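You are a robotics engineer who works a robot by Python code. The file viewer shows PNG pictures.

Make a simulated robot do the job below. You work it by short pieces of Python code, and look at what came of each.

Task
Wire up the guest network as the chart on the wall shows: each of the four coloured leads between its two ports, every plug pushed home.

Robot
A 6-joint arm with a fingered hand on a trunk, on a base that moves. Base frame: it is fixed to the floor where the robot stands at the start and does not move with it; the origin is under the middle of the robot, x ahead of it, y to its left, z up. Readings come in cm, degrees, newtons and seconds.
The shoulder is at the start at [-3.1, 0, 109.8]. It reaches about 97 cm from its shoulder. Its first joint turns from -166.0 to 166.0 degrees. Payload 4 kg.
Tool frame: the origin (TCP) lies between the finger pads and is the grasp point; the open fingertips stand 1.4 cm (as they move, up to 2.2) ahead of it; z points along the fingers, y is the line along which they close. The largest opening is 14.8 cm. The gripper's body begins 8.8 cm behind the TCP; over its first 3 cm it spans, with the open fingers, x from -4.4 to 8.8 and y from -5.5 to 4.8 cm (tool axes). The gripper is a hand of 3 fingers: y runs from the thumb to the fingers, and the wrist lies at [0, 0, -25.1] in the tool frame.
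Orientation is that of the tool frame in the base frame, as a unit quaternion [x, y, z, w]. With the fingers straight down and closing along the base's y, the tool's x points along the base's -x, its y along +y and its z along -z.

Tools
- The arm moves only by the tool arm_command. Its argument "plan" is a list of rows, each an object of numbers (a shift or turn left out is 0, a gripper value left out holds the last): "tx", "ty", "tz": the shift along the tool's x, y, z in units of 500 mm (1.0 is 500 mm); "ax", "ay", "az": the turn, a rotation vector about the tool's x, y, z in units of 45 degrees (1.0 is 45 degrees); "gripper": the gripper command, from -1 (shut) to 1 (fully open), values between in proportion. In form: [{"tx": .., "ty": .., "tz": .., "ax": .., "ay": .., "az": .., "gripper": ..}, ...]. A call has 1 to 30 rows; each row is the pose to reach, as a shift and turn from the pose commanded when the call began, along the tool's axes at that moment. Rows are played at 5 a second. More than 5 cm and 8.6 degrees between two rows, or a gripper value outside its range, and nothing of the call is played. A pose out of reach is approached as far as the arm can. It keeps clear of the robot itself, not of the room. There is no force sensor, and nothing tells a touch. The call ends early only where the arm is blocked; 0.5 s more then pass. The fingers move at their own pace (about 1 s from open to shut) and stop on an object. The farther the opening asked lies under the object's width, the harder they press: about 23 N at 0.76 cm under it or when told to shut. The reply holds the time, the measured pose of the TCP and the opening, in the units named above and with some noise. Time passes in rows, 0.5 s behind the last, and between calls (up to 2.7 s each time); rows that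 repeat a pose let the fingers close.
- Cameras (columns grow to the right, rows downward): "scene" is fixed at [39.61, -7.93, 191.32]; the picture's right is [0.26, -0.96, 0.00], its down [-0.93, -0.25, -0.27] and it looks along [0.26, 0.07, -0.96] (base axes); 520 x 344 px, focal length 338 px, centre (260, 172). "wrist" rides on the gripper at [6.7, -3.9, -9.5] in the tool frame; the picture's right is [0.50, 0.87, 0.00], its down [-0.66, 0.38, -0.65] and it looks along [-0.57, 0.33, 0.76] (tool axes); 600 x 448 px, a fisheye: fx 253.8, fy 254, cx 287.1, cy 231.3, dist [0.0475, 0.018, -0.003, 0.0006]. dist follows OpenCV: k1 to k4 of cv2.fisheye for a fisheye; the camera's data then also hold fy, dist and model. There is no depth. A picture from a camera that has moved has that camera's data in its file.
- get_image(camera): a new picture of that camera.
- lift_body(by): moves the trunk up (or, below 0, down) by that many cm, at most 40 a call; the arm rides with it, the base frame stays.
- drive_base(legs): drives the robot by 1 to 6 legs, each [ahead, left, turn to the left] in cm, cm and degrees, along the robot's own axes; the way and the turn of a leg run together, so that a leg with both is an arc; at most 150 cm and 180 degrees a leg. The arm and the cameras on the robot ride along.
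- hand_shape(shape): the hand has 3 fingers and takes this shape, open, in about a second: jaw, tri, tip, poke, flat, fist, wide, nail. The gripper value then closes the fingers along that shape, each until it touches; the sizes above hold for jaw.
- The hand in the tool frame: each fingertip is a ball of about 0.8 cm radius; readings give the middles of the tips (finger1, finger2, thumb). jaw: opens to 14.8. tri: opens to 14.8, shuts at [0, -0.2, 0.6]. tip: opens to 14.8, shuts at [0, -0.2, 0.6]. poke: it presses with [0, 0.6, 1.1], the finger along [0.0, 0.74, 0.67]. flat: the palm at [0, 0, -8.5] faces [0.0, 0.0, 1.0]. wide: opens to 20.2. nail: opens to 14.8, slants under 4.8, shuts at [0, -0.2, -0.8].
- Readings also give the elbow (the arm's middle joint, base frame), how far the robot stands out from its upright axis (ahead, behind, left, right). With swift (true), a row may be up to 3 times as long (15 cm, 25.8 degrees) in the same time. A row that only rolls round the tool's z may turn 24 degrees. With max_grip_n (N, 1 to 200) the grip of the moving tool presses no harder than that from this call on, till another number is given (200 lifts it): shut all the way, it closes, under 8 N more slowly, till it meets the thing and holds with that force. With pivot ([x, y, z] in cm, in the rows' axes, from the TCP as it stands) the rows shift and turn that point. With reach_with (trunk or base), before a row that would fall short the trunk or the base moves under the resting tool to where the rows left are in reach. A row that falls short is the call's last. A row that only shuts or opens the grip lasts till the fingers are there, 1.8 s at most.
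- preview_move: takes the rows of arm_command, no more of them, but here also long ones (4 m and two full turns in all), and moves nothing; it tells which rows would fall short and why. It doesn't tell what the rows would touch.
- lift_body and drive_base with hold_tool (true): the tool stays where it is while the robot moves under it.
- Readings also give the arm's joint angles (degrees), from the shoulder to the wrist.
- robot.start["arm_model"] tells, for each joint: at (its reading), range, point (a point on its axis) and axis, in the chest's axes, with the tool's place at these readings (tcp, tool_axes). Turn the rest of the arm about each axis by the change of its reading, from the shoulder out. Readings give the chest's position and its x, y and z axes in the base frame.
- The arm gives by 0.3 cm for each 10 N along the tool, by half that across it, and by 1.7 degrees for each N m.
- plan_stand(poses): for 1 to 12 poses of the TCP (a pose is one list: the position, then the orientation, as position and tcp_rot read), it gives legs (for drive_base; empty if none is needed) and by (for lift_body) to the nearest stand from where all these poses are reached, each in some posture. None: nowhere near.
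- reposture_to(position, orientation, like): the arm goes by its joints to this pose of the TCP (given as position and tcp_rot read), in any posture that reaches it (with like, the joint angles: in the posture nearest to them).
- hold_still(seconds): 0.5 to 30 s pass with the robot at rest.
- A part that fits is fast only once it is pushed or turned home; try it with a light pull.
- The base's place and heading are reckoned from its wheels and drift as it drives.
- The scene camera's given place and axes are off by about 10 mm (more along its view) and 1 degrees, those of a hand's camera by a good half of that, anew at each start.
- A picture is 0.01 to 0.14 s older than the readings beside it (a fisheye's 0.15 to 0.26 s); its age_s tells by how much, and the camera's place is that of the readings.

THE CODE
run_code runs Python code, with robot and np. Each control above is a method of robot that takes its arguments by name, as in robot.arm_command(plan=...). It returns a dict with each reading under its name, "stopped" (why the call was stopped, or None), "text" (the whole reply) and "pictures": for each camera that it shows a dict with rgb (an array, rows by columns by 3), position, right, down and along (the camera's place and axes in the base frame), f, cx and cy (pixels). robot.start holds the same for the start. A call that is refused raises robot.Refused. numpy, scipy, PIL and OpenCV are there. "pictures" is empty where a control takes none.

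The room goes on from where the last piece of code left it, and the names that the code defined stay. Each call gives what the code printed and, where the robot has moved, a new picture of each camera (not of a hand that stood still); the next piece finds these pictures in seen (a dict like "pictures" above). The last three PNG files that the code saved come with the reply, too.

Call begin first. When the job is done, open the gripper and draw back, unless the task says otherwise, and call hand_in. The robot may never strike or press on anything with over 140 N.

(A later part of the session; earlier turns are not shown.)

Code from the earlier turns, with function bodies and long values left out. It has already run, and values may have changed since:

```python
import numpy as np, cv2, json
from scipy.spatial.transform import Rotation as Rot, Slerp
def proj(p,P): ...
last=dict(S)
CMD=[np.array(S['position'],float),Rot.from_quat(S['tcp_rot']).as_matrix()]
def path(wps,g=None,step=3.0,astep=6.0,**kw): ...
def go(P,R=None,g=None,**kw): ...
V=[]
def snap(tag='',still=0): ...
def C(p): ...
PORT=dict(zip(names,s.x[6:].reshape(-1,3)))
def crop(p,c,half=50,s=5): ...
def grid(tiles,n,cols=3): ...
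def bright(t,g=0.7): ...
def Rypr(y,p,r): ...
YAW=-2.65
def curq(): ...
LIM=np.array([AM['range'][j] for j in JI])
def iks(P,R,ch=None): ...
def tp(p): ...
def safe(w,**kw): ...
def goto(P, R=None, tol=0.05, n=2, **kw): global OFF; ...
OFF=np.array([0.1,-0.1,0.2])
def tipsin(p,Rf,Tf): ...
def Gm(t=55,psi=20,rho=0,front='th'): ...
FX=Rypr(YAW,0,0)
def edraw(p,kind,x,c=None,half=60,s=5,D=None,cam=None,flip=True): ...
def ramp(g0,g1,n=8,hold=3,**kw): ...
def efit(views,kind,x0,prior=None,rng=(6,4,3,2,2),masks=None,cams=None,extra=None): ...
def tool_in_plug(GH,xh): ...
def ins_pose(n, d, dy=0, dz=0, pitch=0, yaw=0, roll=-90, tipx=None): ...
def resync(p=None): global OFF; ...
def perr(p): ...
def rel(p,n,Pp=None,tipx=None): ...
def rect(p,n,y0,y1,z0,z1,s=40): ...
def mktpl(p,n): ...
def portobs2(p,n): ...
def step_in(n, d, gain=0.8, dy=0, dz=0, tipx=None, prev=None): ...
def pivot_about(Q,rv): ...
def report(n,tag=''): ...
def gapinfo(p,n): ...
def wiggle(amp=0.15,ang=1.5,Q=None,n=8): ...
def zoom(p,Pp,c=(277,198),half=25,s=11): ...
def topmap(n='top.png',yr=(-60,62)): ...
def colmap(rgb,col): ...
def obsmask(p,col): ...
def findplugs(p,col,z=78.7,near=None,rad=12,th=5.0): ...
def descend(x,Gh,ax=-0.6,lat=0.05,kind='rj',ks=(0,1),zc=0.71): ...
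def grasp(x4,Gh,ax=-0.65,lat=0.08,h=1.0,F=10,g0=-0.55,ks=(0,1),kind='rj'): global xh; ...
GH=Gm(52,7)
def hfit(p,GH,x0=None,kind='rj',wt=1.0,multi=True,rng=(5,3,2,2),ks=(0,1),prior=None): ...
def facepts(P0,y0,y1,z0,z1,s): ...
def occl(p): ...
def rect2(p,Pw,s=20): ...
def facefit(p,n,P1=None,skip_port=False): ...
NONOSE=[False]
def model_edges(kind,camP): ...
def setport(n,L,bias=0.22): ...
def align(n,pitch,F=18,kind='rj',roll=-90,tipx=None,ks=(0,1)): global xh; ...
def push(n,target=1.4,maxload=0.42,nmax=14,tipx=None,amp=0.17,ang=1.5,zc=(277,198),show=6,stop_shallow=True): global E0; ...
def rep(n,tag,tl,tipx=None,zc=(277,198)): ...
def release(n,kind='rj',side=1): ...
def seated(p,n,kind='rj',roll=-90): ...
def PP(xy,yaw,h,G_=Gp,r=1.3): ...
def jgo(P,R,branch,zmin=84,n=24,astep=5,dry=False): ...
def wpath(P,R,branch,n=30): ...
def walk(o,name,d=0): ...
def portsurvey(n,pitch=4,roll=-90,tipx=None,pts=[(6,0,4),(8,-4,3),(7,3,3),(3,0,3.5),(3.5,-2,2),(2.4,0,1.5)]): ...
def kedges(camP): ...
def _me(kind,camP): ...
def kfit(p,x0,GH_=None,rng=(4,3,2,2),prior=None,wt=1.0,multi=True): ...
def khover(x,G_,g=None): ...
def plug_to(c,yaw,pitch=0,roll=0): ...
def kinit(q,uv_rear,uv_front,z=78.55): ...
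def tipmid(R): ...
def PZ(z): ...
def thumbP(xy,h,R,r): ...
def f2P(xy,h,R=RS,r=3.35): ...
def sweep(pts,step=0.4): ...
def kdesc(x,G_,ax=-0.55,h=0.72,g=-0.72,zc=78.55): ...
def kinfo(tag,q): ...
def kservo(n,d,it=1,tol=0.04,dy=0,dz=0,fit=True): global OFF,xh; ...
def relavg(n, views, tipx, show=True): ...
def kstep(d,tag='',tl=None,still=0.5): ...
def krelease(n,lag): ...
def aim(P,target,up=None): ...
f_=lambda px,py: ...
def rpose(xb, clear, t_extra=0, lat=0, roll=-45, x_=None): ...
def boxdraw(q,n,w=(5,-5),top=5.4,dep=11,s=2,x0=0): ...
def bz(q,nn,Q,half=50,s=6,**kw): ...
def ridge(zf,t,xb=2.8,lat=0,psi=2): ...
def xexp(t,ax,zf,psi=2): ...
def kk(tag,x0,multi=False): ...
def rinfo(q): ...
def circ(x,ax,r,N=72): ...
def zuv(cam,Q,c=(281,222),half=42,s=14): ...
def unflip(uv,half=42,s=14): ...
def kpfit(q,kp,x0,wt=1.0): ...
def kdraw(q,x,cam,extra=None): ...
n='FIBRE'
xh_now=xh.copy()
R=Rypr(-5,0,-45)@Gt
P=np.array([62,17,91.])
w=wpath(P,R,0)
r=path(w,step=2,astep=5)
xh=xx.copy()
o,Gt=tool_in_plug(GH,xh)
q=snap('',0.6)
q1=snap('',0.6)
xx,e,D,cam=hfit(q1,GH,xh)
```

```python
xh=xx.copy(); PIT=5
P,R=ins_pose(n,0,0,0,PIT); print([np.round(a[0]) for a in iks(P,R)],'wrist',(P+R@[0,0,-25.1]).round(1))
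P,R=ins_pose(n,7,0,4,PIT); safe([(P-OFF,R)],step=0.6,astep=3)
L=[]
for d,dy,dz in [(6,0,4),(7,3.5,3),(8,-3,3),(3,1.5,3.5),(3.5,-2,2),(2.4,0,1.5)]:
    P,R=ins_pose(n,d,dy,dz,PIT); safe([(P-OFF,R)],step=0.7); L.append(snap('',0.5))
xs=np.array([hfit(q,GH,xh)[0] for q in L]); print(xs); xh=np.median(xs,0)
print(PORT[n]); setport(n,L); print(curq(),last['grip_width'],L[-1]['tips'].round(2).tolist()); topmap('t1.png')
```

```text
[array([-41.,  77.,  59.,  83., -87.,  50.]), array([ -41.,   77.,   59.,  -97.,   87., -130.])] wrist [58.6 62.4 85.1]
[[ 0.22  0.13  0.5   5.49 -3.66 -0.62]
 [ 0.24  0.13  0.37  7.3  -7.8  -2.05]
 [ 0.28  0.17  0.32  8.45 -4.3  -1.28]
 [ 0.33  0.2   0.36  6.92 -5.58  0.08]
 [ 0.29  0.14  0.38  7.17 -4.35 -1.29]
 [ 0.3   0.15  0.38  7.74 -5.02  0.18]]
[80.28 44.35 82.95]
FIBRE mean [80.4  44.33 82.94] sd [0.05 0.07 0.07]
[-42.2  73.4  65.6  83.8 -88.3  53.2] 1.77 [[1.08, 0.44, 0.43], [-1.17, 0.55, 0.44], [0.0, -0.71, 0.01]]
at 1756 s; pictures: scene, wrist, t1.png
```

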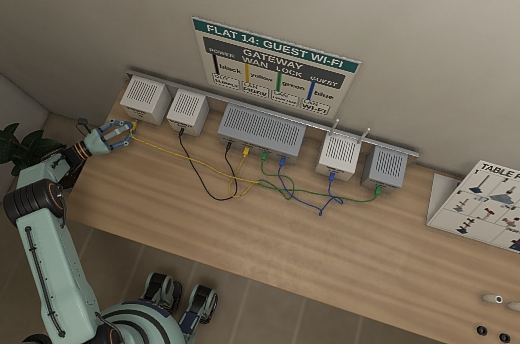

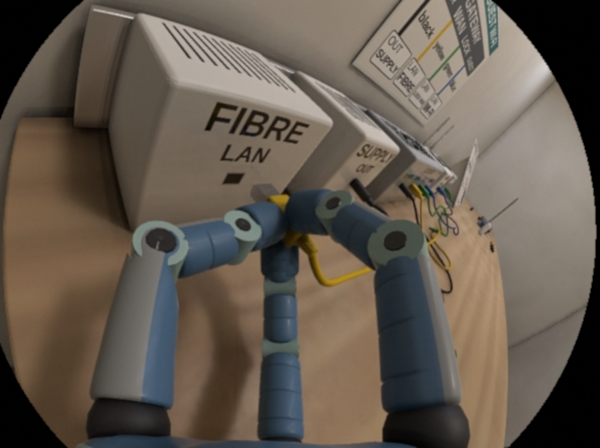

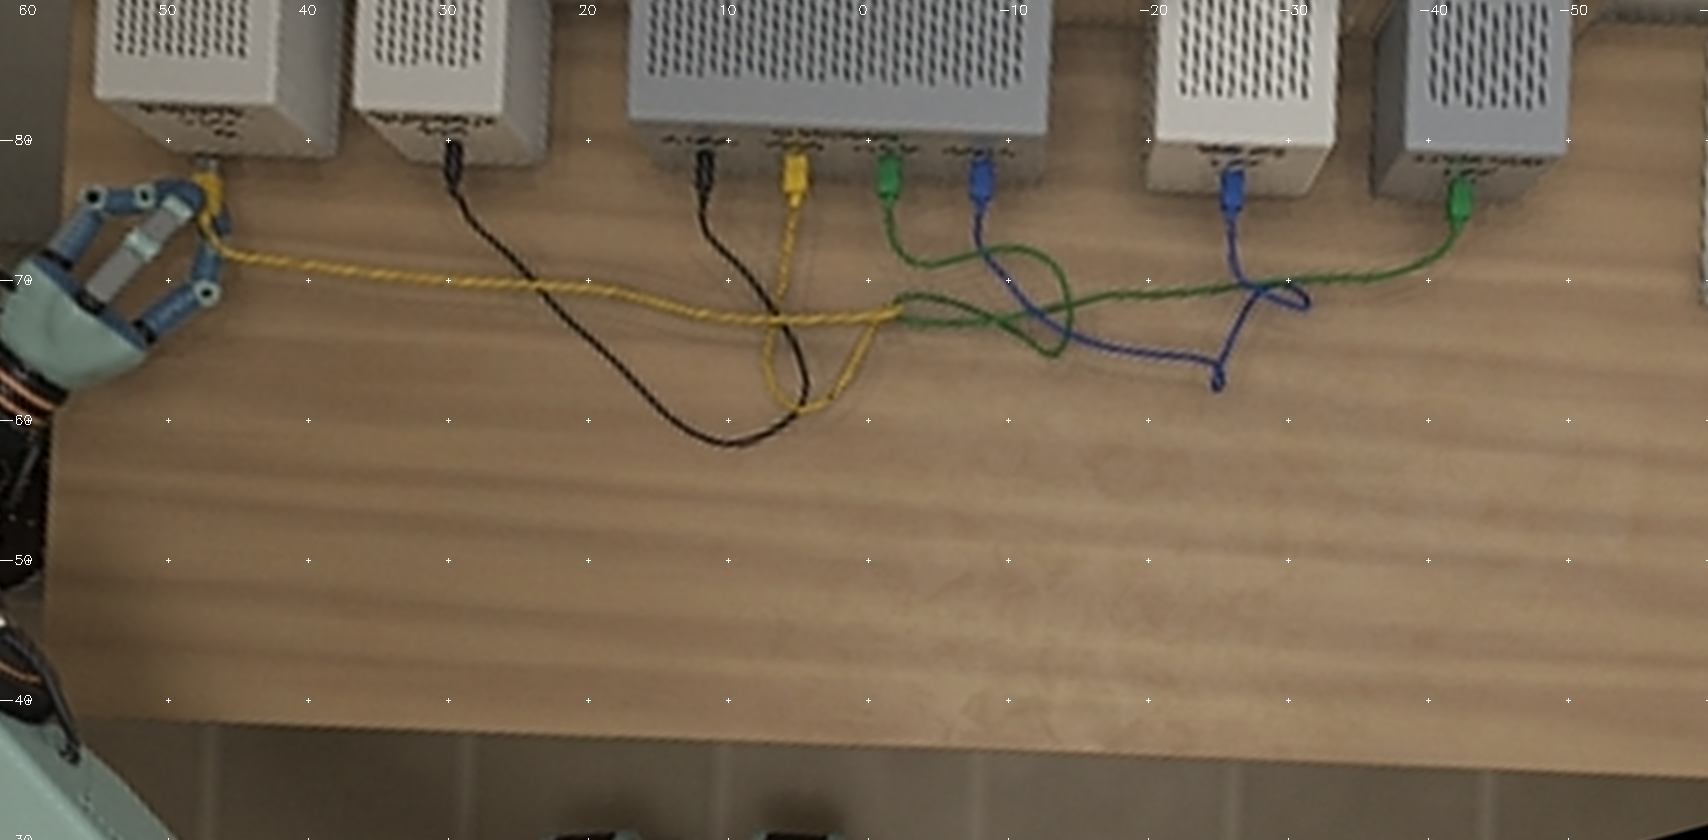

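```python
align(n,4.5); print(curq(),perr(V[-1]))
```

```text
[ 0.28  0.15  0.35  8.15 -3.54  0.42] {'med': 0.15, 'n': 52, 'N': 57, 'mis': 207, 'tips': [[-0.78, -1.11, 0.39], [-0.9, 1.13, 0.41], [-0.36, -0.09, 1.4]], 'psi,rho,t': [-1.1, -0.5, 48.5]}
d 2.2 tip [-2.12  0.01  0.19] ang [ -0.4    3.99 -89.55] [-0.3, -1.0, 48.9] 49 192
d 2.2 tip [-2.03 -0.06 -0.01] ang [ -0.39   3.73 -89.48] [-0.1, -0.7, 48.8] 51 186
d 1.2 tip [-1.23 -0.04 -0.  ] ang [ -0.55   4.01 -89.76] [0.1, -0.4, 49.1] 51 208
d 1.2 tip [-1.2  -0.05 -0.01] ang [ -0.47   3.75 -89.79] [0.3, -0.5, 48.8] 52 218
FIBRE mean [80.44 44.42 82.89] sd [0.06 0.1  0.06]
xh [ 0.28  0.2   0.33  6.86 -3.08  0.52] [0.01 0.01 0.01 0.25 0.13 0.22]
d 0.5 tip [-0.55 -0.   -0.05] ang [ -0.6    3.69 -89.94] perr [ 0.07  0.06 -0.05] [ 0.24 -0.29 -0.46] 0.98
d 0.25 tip [-0.21  0.03  0.12] ang [ -0.64   3.62 -89.91] perr [0.15 0.06 0.14] [ 0.27 -0.35 -0.5 ] 0.98
[-40.7  79.7  54.2  83.4 -88.6  47.5] (array([0.15, 0.06, 0.14]), array([ 0.27, -0.35, -0.5 ]))
at 1763 s; pictures: scene, wrist, a.png
```

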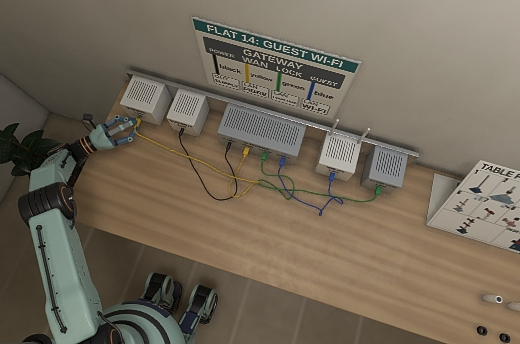

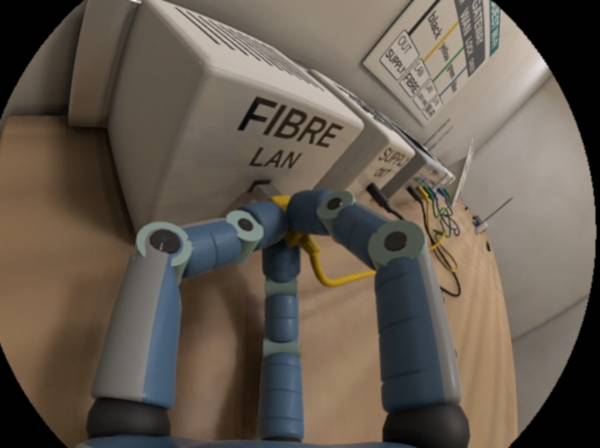

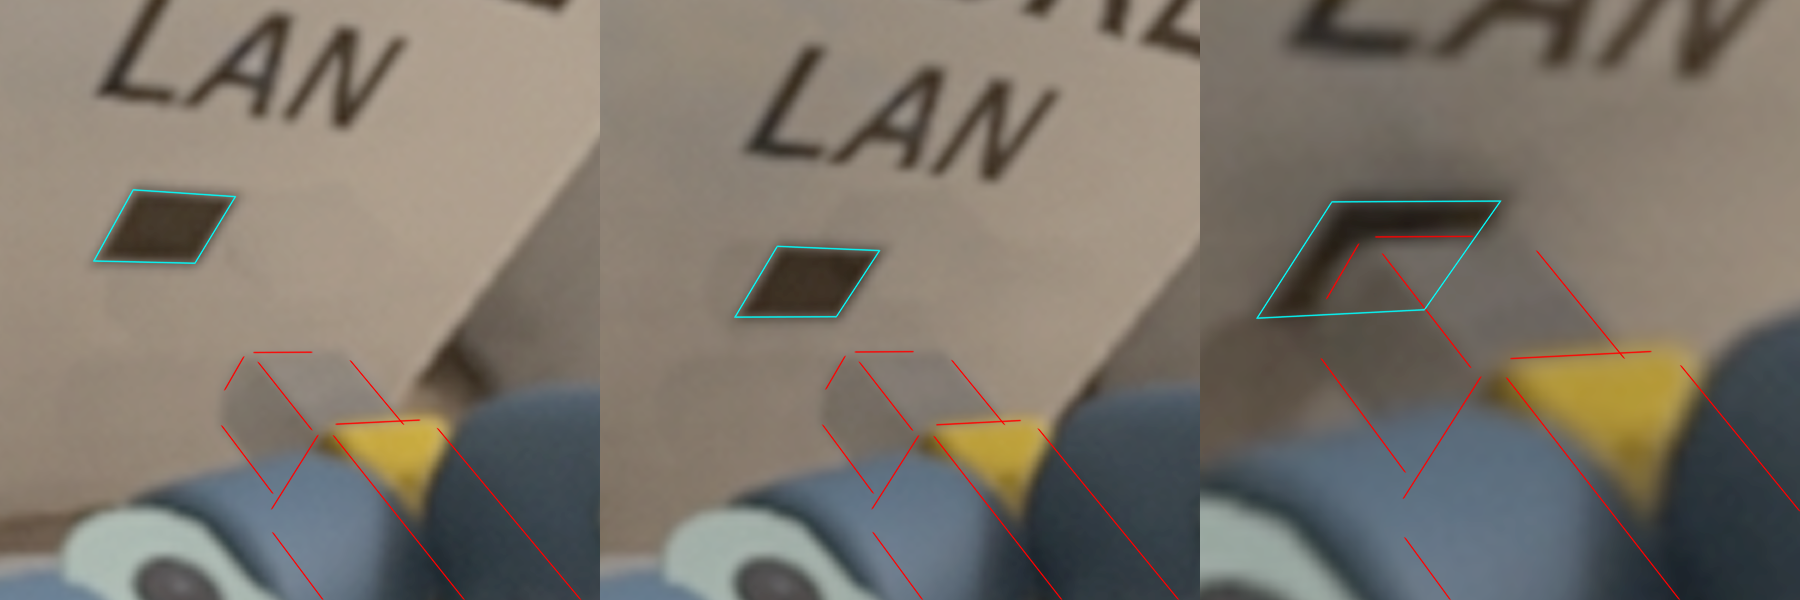

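```python
E0=np.mean([FX.T@(tp(q)[0]-q['cP']-OFF) for q in V[-4:]],0); print(E0)
push(n)
```

```text
[ 0.1   0.12 -0.04]
0 push tip [-0.05  0.04  0.09] err [0.02 0.07 0.09] 0.98
1 push tip [ 0.18 -0.04 -0.08] err [-0.05 -0.06 -0.04] 0.98
2 push tip [ 0.28  0.09 -0.01] err [-0.19  0.08 -0.07] 0.98
3 push tip [ 0.42  0.07 -0.04] err [-0.25  0.07 -0.06] 0.98
4 wig tip [0.68 0.07 0.02] err [-0.11  0.12  0.06] 0.96
5 push tip [0.69 0.06 0.02] err [-0.27  0.13  0.05] 0.97
6 wig tip [ 0.98 -0.03 -0.09] err [-0.28  0.04 -0.04] 0.98
7 wig tip [ 1.14 -0.07 -0.09] err [-0.29  0.11 -0.07] 0.97
8 wig tip [ 1.26 -0.02 -0.06] err [-0.35  0.2   0.  ] 0.97
9 wig tip [ 1.46 -0.12 -0.13] err [-0.38  0.2  -0.11] 0.94
at 1797 s; pictures: scene, wrist, a.png
```

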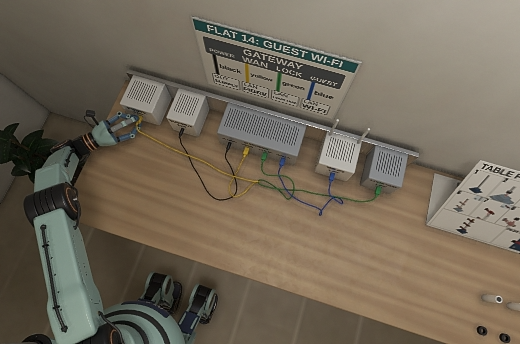

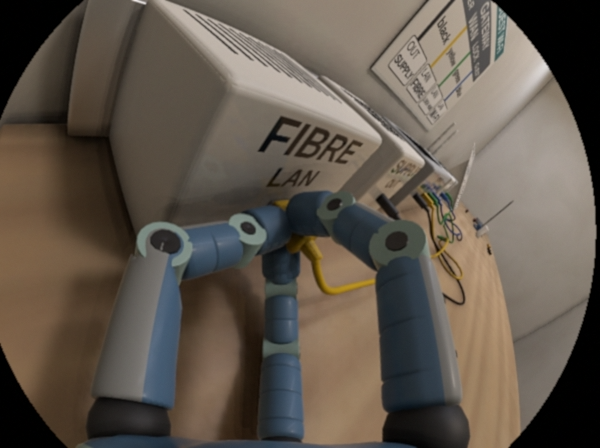

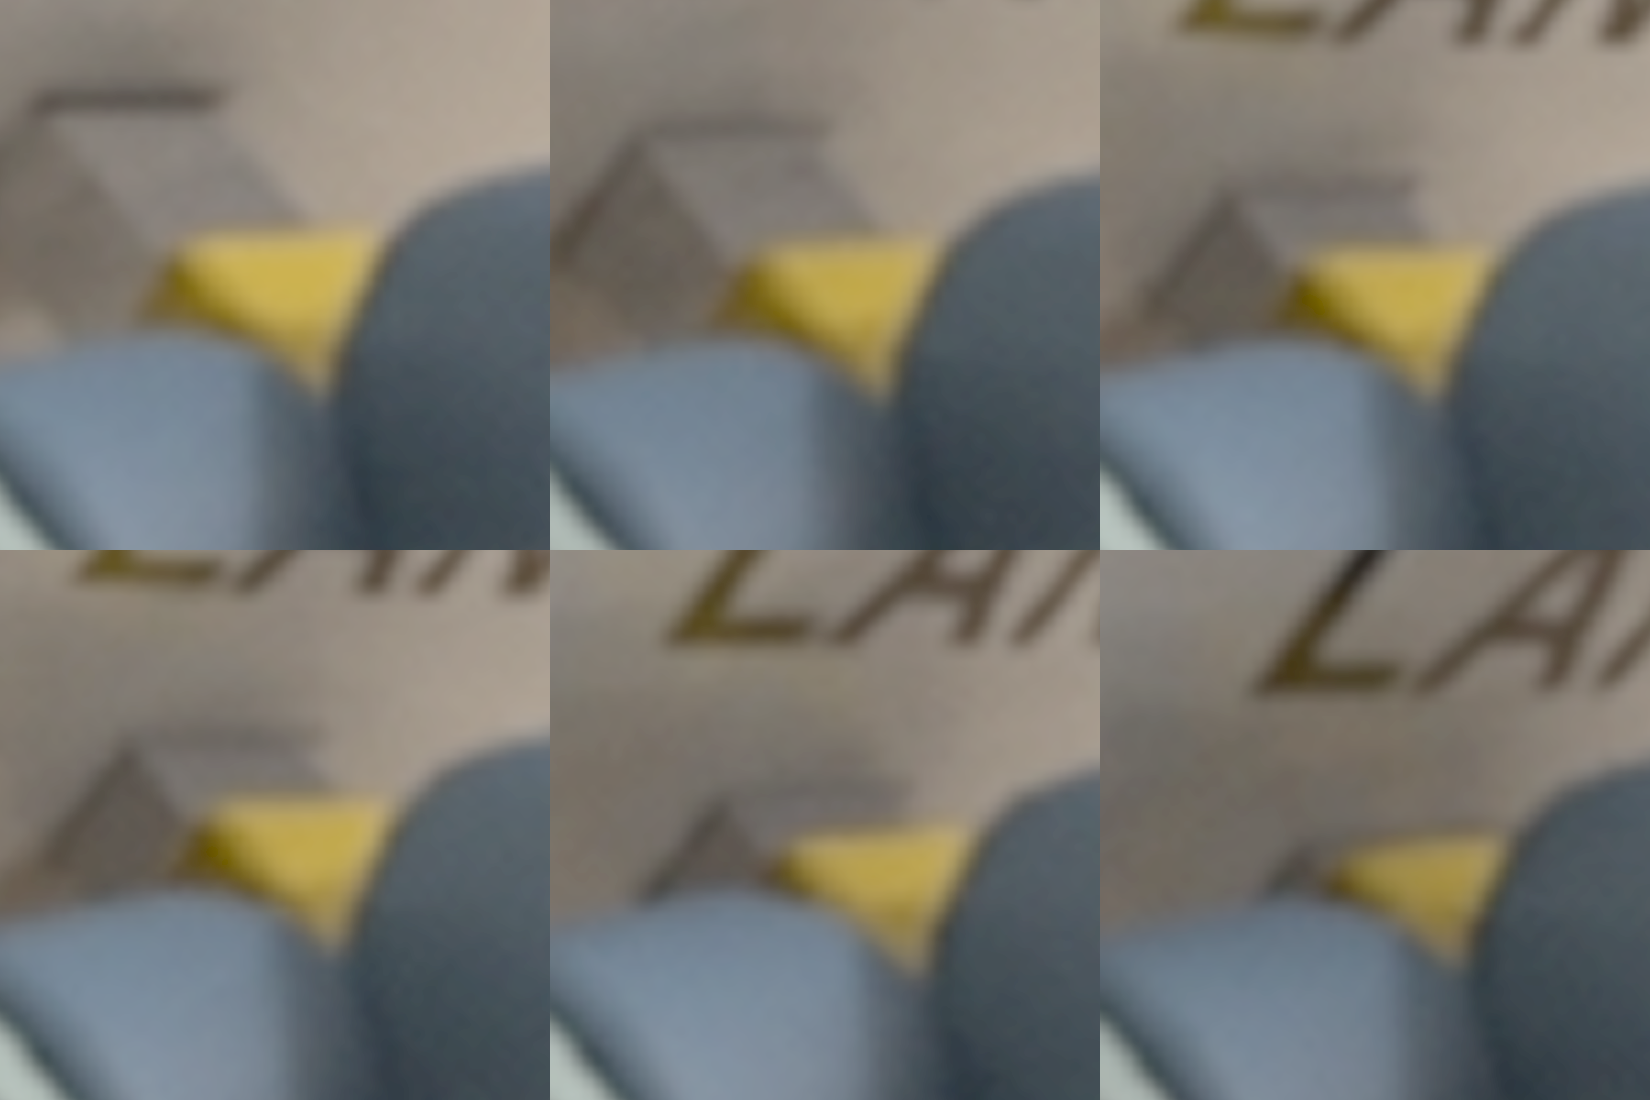

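```python
tl=[]
go(CMD[0]+FX@[0.22,-0.05,0],step=0.1); wiggle(0.12,1.0,PORT[n]+FX@[0.4,0,0]); rep(n,'a',tl)
go(CMD[0]+FX@[0.15,-0.03,0],step=0.1); wiggle(0.12,1.0,PORT[n]+FX@[0.4,0,0]); rep(n,'b',tl)
print(V[-1]['tips'].round(2).tolist(),last['grip_width'])
grid(tl,'a.png',2)
```

```text
a tip [ 1.67 -0.06 -0.07] err [-0.42  0.25 -0.02] 0.93
b tip [ 1.79 -0.05 -0.07] err [-0.43  0.27  0.03] 0.87
[[0.99, 0.57, 0.34], [-1.24, 0.6, 0.37], [0.02, -0.24, -0.15]] 1.8
at 1808 s; pictures: scene, wrist, a.png
```

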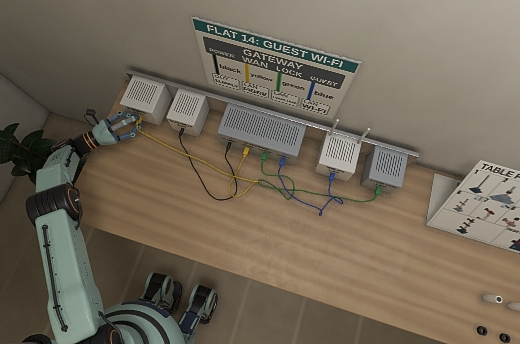

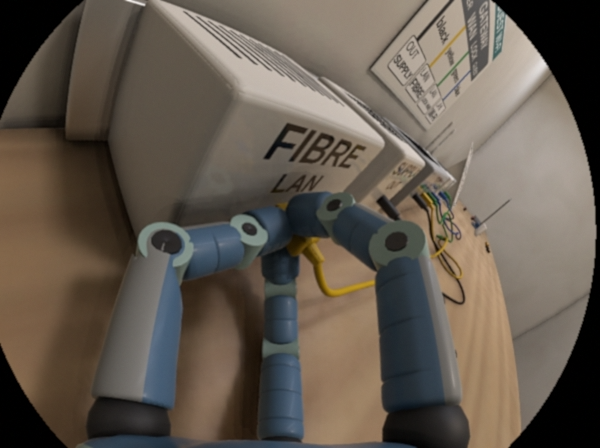

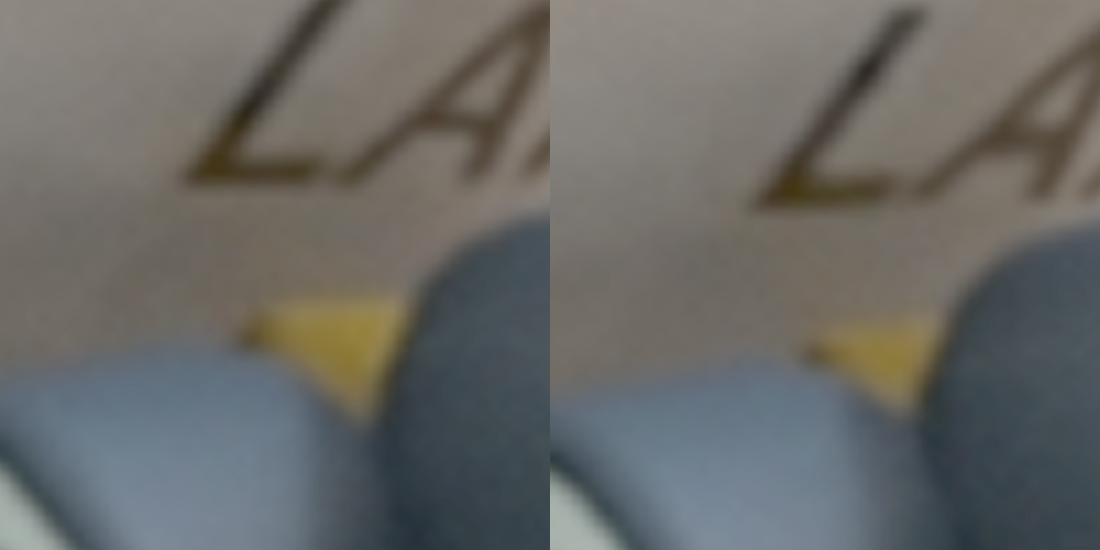

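```python
a,b=release(n); grid([*seated(a,n),*seated(b,n)],'a.png',2)
```

```text
before tip [ 1.79 -0.05 -0.07] err [-0.43  0.27  0.03] 0.87
FIBRE body front rel. port [-0.03 -0.02  0.07] angles [0.29 2.06 0.29] 77 0.11 0.88
FIBRE body front rel. port [-0.01 -0.02  0.03] angles [2.08 2.07 0.43] 86 0.21 0.91
at 1816 s; pictures: scene, wrist, a.png
```

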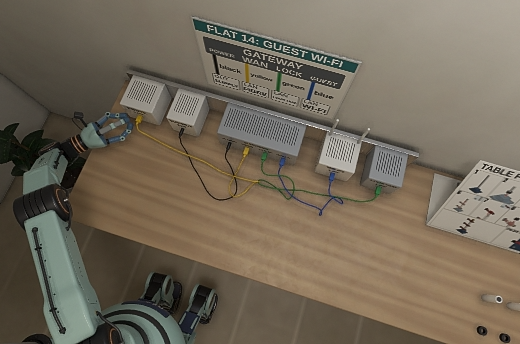

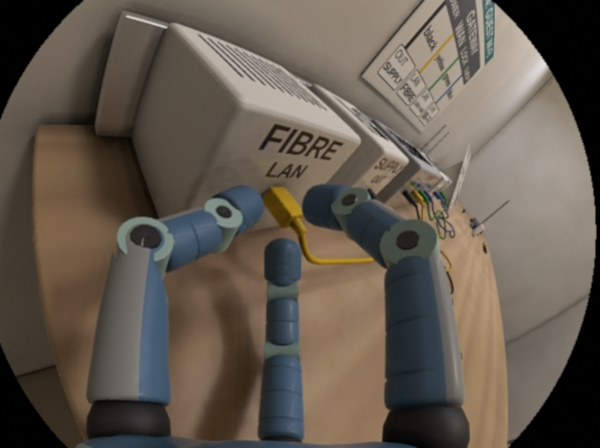

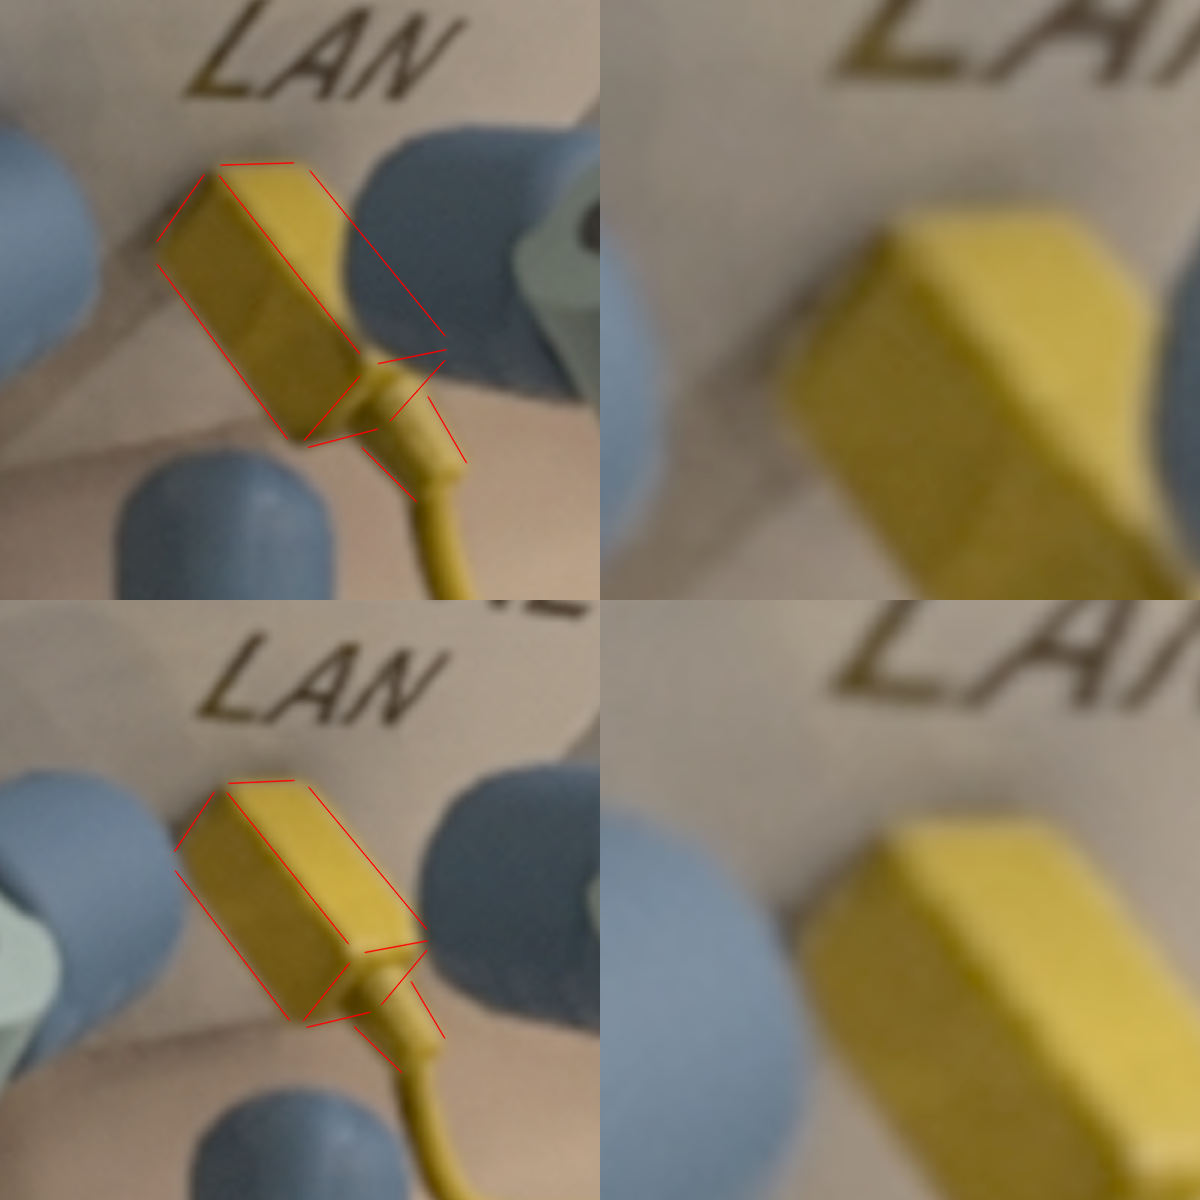

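```python
go(CMD[0]+[-1.5,1.5,1.5],step=0.6); safe([(CMD[0]+[-2,0,9],CMD[1])],step=1.5)
def graze(nn,yaw=-30,roll=-65,dx=-1.2,dy=8,dz=15):
    R=FX@Rypr(yaw,0,roll)@Gm(50,0); cam=PORT[nn]+FX@np.array([dx,dy,dz]); return cam-R@np.array([6.7,-3.9,-9.5]),R
def lowest(P,R):
    pts=np.array([[x_,y_,z_] for x_,y_,z_ in [(0,0,1.5),(4.5,2.6,-3.5),(-4.5,2.6,-3.5),(0,-5.2,-3.5),(2.5,1.5,1),(-2.5,1.5,1),(0,-3,1),(-4.4,4.8,-9),(-4.4,-5.5,-9),(8.8,-5.5,-9),(0,0,-25)]]); return (P+pts@R.T).round(1)
for nn in ['FIBRE','SUPPLY','POWER','LOCK','GUEST','WIFI','HUB']:
    P,R=graze(nn); W=lowest(P,R)
    try: s=[np.round(a[0]) for a in iks(P,R)][0]
    except Exception as ex: s=str(ex)
    print(nn,P.round(1),s,'min z',W[:,2].min(),'max x',W[:,0].max(),'wrist',W[-1])
print(curq())
```

```text
FIBRE [80.7 45.3 88. ] [-38.  88.  12. 105. -96.  42.] min z 84.0 max x 84.3 wrist [72.4 67.9 94.8]
SUPPLY [79.8 29.2 88. ] [-28.  70.  52. 103. -87.  60.] min z 84.0 max x 83.4 wrist [71.6 51.8 94.8]
POWER [78.6 11.8 88.1] [-13.  59.  77.  92. -74.  73.] min z 84.1 max x 82.2 wrist [70.4 34.4 94.9]
LOCK [78.1 -0.9 88.1] [ -1.  56.  83.  82. -66.  76.] min z 84.1 max x 81.7 wrist [69.9 21.7 94.9]
GUEST [77.8 -7.3 88. ] [  5.  56.  83.  77. -62.  77.] min z 84.1 max x 81.4 wrist [69.6 15.3 94.8]
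WIFI [ 76.9 -24.7  88.1] [ 21.  61.  73.  66. -50.  76.] min z 84.1 max x 80.5 wrist [68.6 -2.1 94.9]
HUB [ 76.1 -40.6  88. ] [ 34.  74.  45.  69. -35.  61.] min z 84.1 max x 79.7 wrist [ 67.9 -18.   94.8]
[-46.9  63.7  68.6  87.2 -93.   45.3]
at 1819 s; pictures: scene, wrist
```

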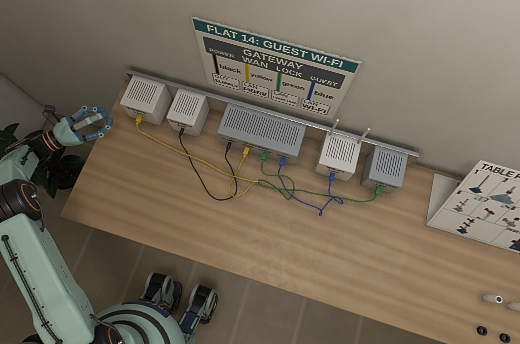

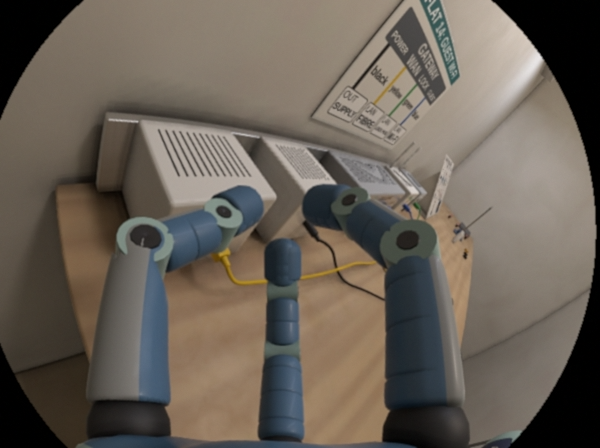

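```python
def graze(nn,a=42,dx=-1.3,dy=5,dz=14.5,lean=0):
    z=np.array([0,-np.sin(np.radians(a)),-np.cos(np.radians(a))]); c=np.array([1.,0,0]); Mw=np.stack([c,np.cross(z,c),z],1)
    ct=np.array([.866,-.5,0]); zt=np.array([0,0,1.]); Mt=np.stack([ct,np.cross(zt,ct),zt],1); R=FX@Rot.from_matrix(Mw@Mt.T).as_matrix()
    return PORT[nn]+FX@np.array([dx,dy,dz])-R@np.array([6.7,-3.9,-9.5]),R
print(LIM)
for nn in ['FIBRE','SUPPLY','POWER','WAN','LOCK','GUEST','WIFI','HUB']:
    P,R=graze(nn); W=lowest(P,R)
    try: s=[np.round(a[0]) for a in iks(P,R)]
    except Exception as ex: s=str(ex)
    print(nn,P.round(1),s,'min z',W[:,2].min(),'max x',W[:,0].max(),'wrist',W[-1])
print(curq())
```

```text
[[-164.  164.]
 [ -84.  118.]
 [   2.  147.]
 [-164.  164.]
 [-115.  115.]
 [-172.  172.]]
FIBRE [71.3 43.5 90.3] [array([-34.,  67.,  34., 142., -99., -20.]), array([-34.,  67.,  34., -38.,  99., 160.])] min z 87.9 max x 82.0 wrist [ 72.1  60.2 108.9]
SUPPLY [70.5 27.3 90.4] [array([-22.,  48.,  71., 138., -77., -16.]), array([-22.,  48.,  71., -42.,  77., 164.])] min z 87.9 max x 81.1 wrist [ 71.2  44.  109. ]
POWER [69.3  9.9 90.4] [array([ -6.,  41.,  87., 130., -62., -21.]), array([ -6.,  41.,  87., -50.,  62., 159.])] min z 88.0 max x 79.9 wrist [ 70.   26.6 109. ]
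WAN [69.1  3.6 90.4] [array([  0.,  40.,  88., 128., -58., -24.]), array([  0.,  40.,  88., -52.,  58., 156.])] min z 87.9 max x 79.7 wrist [ 69.8  20.4 109. ]
LOCK [68.8 -2.8 90.4] [array([  7.,  40.,  87., 126., -54., -28.]), array([  7.,  40.,  87., -54.,  54., 152.])] min z 88.0 max x 79.4 wrist [ 69.5  13.9 109. ]
GUEST [68.5 -9.2 90.4] [array([ 13.,  42.,  85., 125., -51., -32.]), array([ 13.,  42.,  85., -55.,  51., 148.])] min z 87.9 max x 79.1 wrist [ 69.2   7.5 109. ]
WIFI [ 67.5 -26.6  90.5] [array([ 29.,  50.,  69., 130., -45., -52.]), array([ 29.,  50.,  69., -50.,  45., 128.])] min z 88.0 max x 78.2 wrist [ 68.3  -9.9 109. ]
HUB [ 66.8 -42.5  90.4] [array([ 40.,  75.,  18., 147., -57., -84.]), array([ 40.,  75.,  18., -33.,  57.,  96.])] min z 87.9 max x 77.4 wrist [ 67.5 -25.8 109. ]
[-46.9  63.7  68.6  87.2 -93.   45.3]
at 1819 s; pictures: none, as the robot has not moved
```

```python
GV={}
P,R=graze('FIBRE'); safe([(np.array([68,45,96.]),R),(P,R)],step=1.5,astep=5,g=-0.7)
for nn in ['FIBRE','SUPPLY','POWER','WAN','LOCK','GUEST','WIFI']:
    P,R=graze(nn); safe([(P,R)],step=2.5); GV[nn]=snap('',0.7)
def gz(nn,half=32,s=7):
    q=GV[nn]; t=np.ascontiguousarray(bright(crop(q,proj(C(q),PORT[nn]+FX@[-0.6,0,0]),half,s))[::-1,::-1]); cv2.putText(t,nn,(5,22),0,0.7,(255,255,255),2); return t
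grid([gz(nn) for nn in GV],'a.png',4)
```

```text
at 1838 s; pictures: scene, wrist, a.png
```

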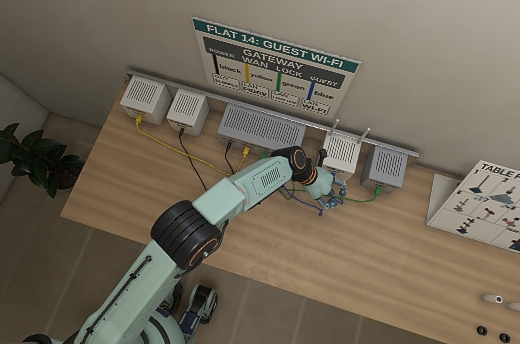

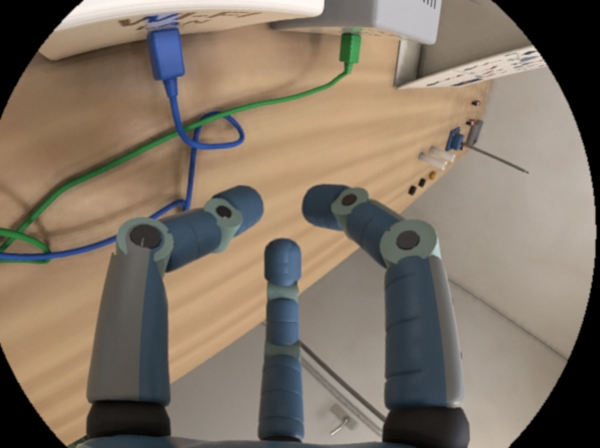

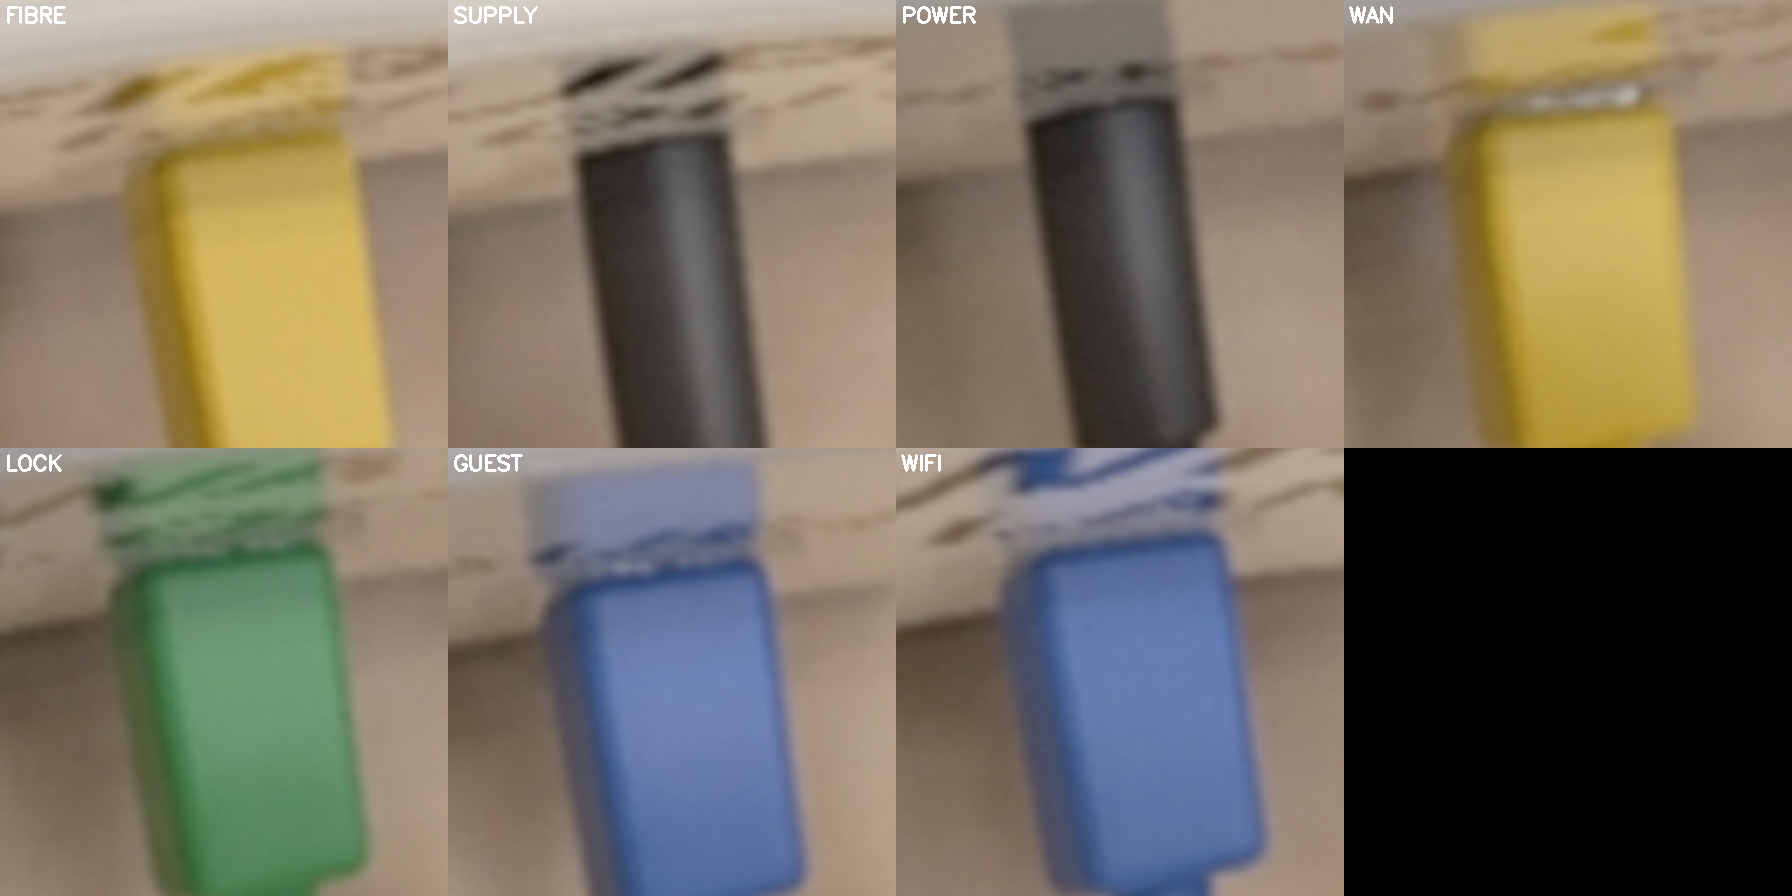

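```python
GW={}
for nn,kw in [('HUB',dict(a=55,dy=7,dz=11.5)),('WIFI',{}),('GUEST',{}),('LOCK',{}),('WAN',{}),('POWER',{}),('SUPPLY',{}),('FIBRE',{})]:
    k=dict(a=42,dx=-1.5,dy=3,dz=11.5); k.update(kw); P,R=graze(nn,**k); W=lowest(P,R); s=iks(P,R)[0][0]
    if s[2]<22 or W[:,2].min()<84.6: print('skip',nn,s,W[:,2].min()); continue
    safe([(P,R)],step=2.5); GW[nn]=snap('',0.7)
def rectv(q,nn,s=200,top=0.61):
    xs=np.arange(0.9,-1.1,-1/s); ys=np.arange(1.1,-1.1,-1/s); X,Y=np.meshgrid(xs,ys,indexing='ij')
    Q=PORT[nn]+np.stack([X,Y,np.full_like(X,top)],-1)@FX.T; uv=proj(C(q),Q.reshape(-1,3)).reshape(*X.shape,2).astype(np.float32)
    t=np.ascontiguousarray(bright(cv2.remap(q['rgb'],uv[...,0],uv[...,1],cv2.INTER_CUBIC))); cv2.putText(t,nn,(5,390),0,0.7,(255,255,255),2)
    for i in range(0,400,20): cv2.line(t,(0,i),(12,i),(255,0,0),1)
    return t
grid([rectv(GW[nn],nn) for nn in GW],'a.png',4)
```

```text
at 1855 s; pictures: scene, wrist, a.png
```

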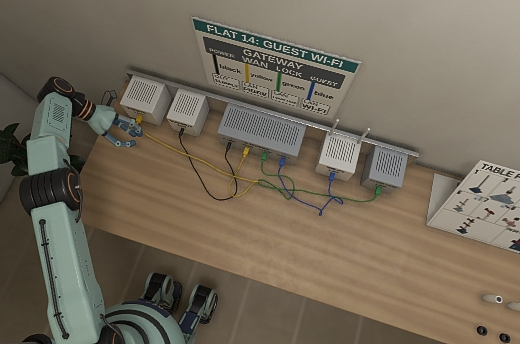

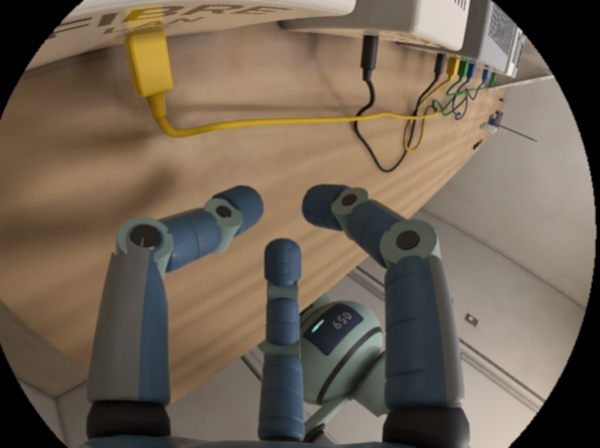

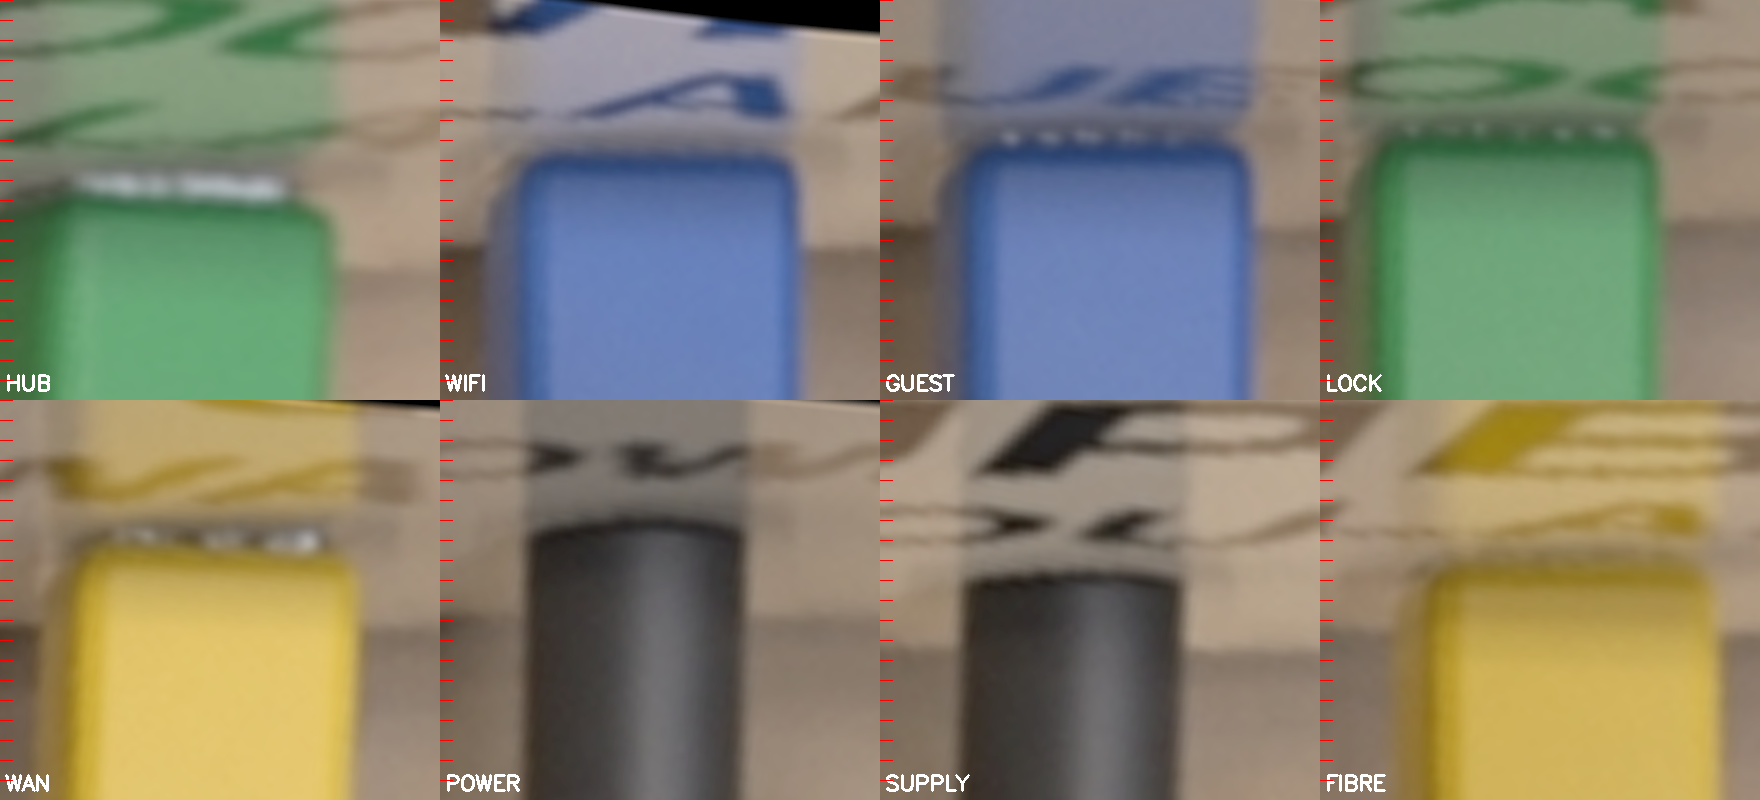

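```python
RF=-45
def fork(Pp,ax,zf=0.1,lat=0,t=65):
    Rpl=FX@Rypr(0,0,RF); R=Rpl@Gm(t,0); return Pp-FX@[1.25,0,0]+Rpl@np.array([ax,lat,zf])-R@np.array([0,0.585,0.6]),R
def plugloc(q,nn):
    P1,s_,t=facefit(q,nn,skip_port=True); d=P1-C(q)['position']; Pp=P1-0.3*d/np.linalg.norm(d)
    NONOSE[0]=True
    try: x,e,D=efit([q],'rj',np.r_[Pp-FX@[1.3,0,0],YAW,0,-90],prior=[1,1,1,0.3,0.3,0.3],rng=(5,3,2,2)); im=edraw(q,'rj',x,None,55,5,None,flip=False)
    finally: NONOSE[0]=False
    print(nn,'port',Pp.round(2),round(s_,2),'plug front',(x[:3]+FX@[1.25,0,0]).round(2),x[3:].round(1),e['n'],e['med'])
    return Pp,x,im
for nn in['WAN','LOCK','GUEST']:
    P,R=fork(PORT[nn],-2.1); print(nn,P.round(1),[np.round(a[0]) for a in iks(P,R)][0],lowest(P,R)[:,2].min())
n='WAN'; P,R=fork(PORT[n],-5,zf=8)
safe([(CMD[0]+[-3,0,7],CMD[1]),(np.array([66,25,95.]),R),(P,R)],step=2.5,astep=6,g=-0.68)
P,R=fork(PORT[n],-3.2,zf=3.2,lat=-1.5); p=goto(P,R,n=0,step=1); p=snap('',0.6); Pp,xp,im=plugloc(p,n); print(curq())
grid([im],'a.png',1)
```

```text
WAN [74.6  5.4 83.6] [  9.  51. 116.  11. -69. 133.] 79.8
LOCK [74.2 -1.  83.6] [ 18.  52. 114.   2. -67. 135.] 79.8
GUEST [73.9 -7.4 83.6] [ 25.  53. 110.  -6. -64. 137.] 79.8
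WAN port [78.23  4.58 83.06] 0.96 plug front [78.08  4.67 83.17] [ -5.5  -0.4 -92.1] 82 0.2
[  7.7  46.2 121.2  12.8 -68.4 132.7]
at 1863 s; pictures: scene, wrist, a.png
```

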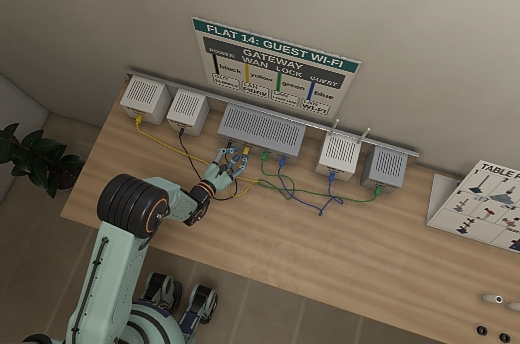

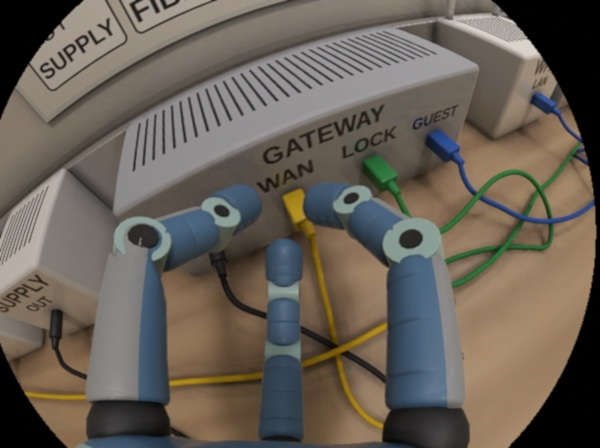

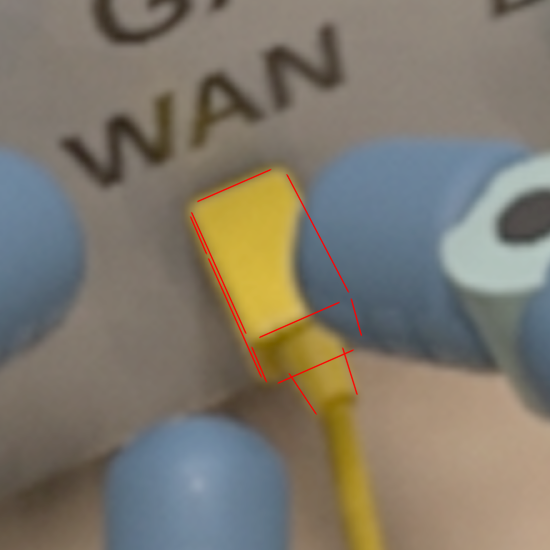

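```python
Pf=Pp-FX@[0.1,0,0]
P,R=fork(Pf,-2.6,zf=2.0); safe([(P-OFF,R)],step=0.8)
P,R=fork(Pf,-2.45,zf=0.35); p=goto(P,R,n=1,step=0.4); p=snap('',0.6); Pp2,xp2,im=plugloc(p,n)
Rpl=FX@Rypr(0,0,RF); print('tips rel plug',tipsin(p,Rpl,Pp2-FX@[1.35,0,0]).round(2).tolist(),tipsin(p,Rpl,xp2[:3]).round(2).tolist(),perr(p)[0])
grid([im],'a.png',1)
```

```text
WAN port [78.2   4.46 83.04] 0.92 plug front [78.04  4.57 83.15] [ -5.1  -0.9 -89.6] 81 0.17
tips rel plug [[-2.74, -1.72, 0.09], [-2.65, 1.78, 0.1], [-1.39, 0.14, 2.78]] [[-2.68, -1.71, -0.06], [-2.59, 1.79, -0.05], [-1.32, 0.15, 2.63]] [-0.01  0.03 -0.  ]
at 1866 s; pictures: scene, wrist, a.png
```

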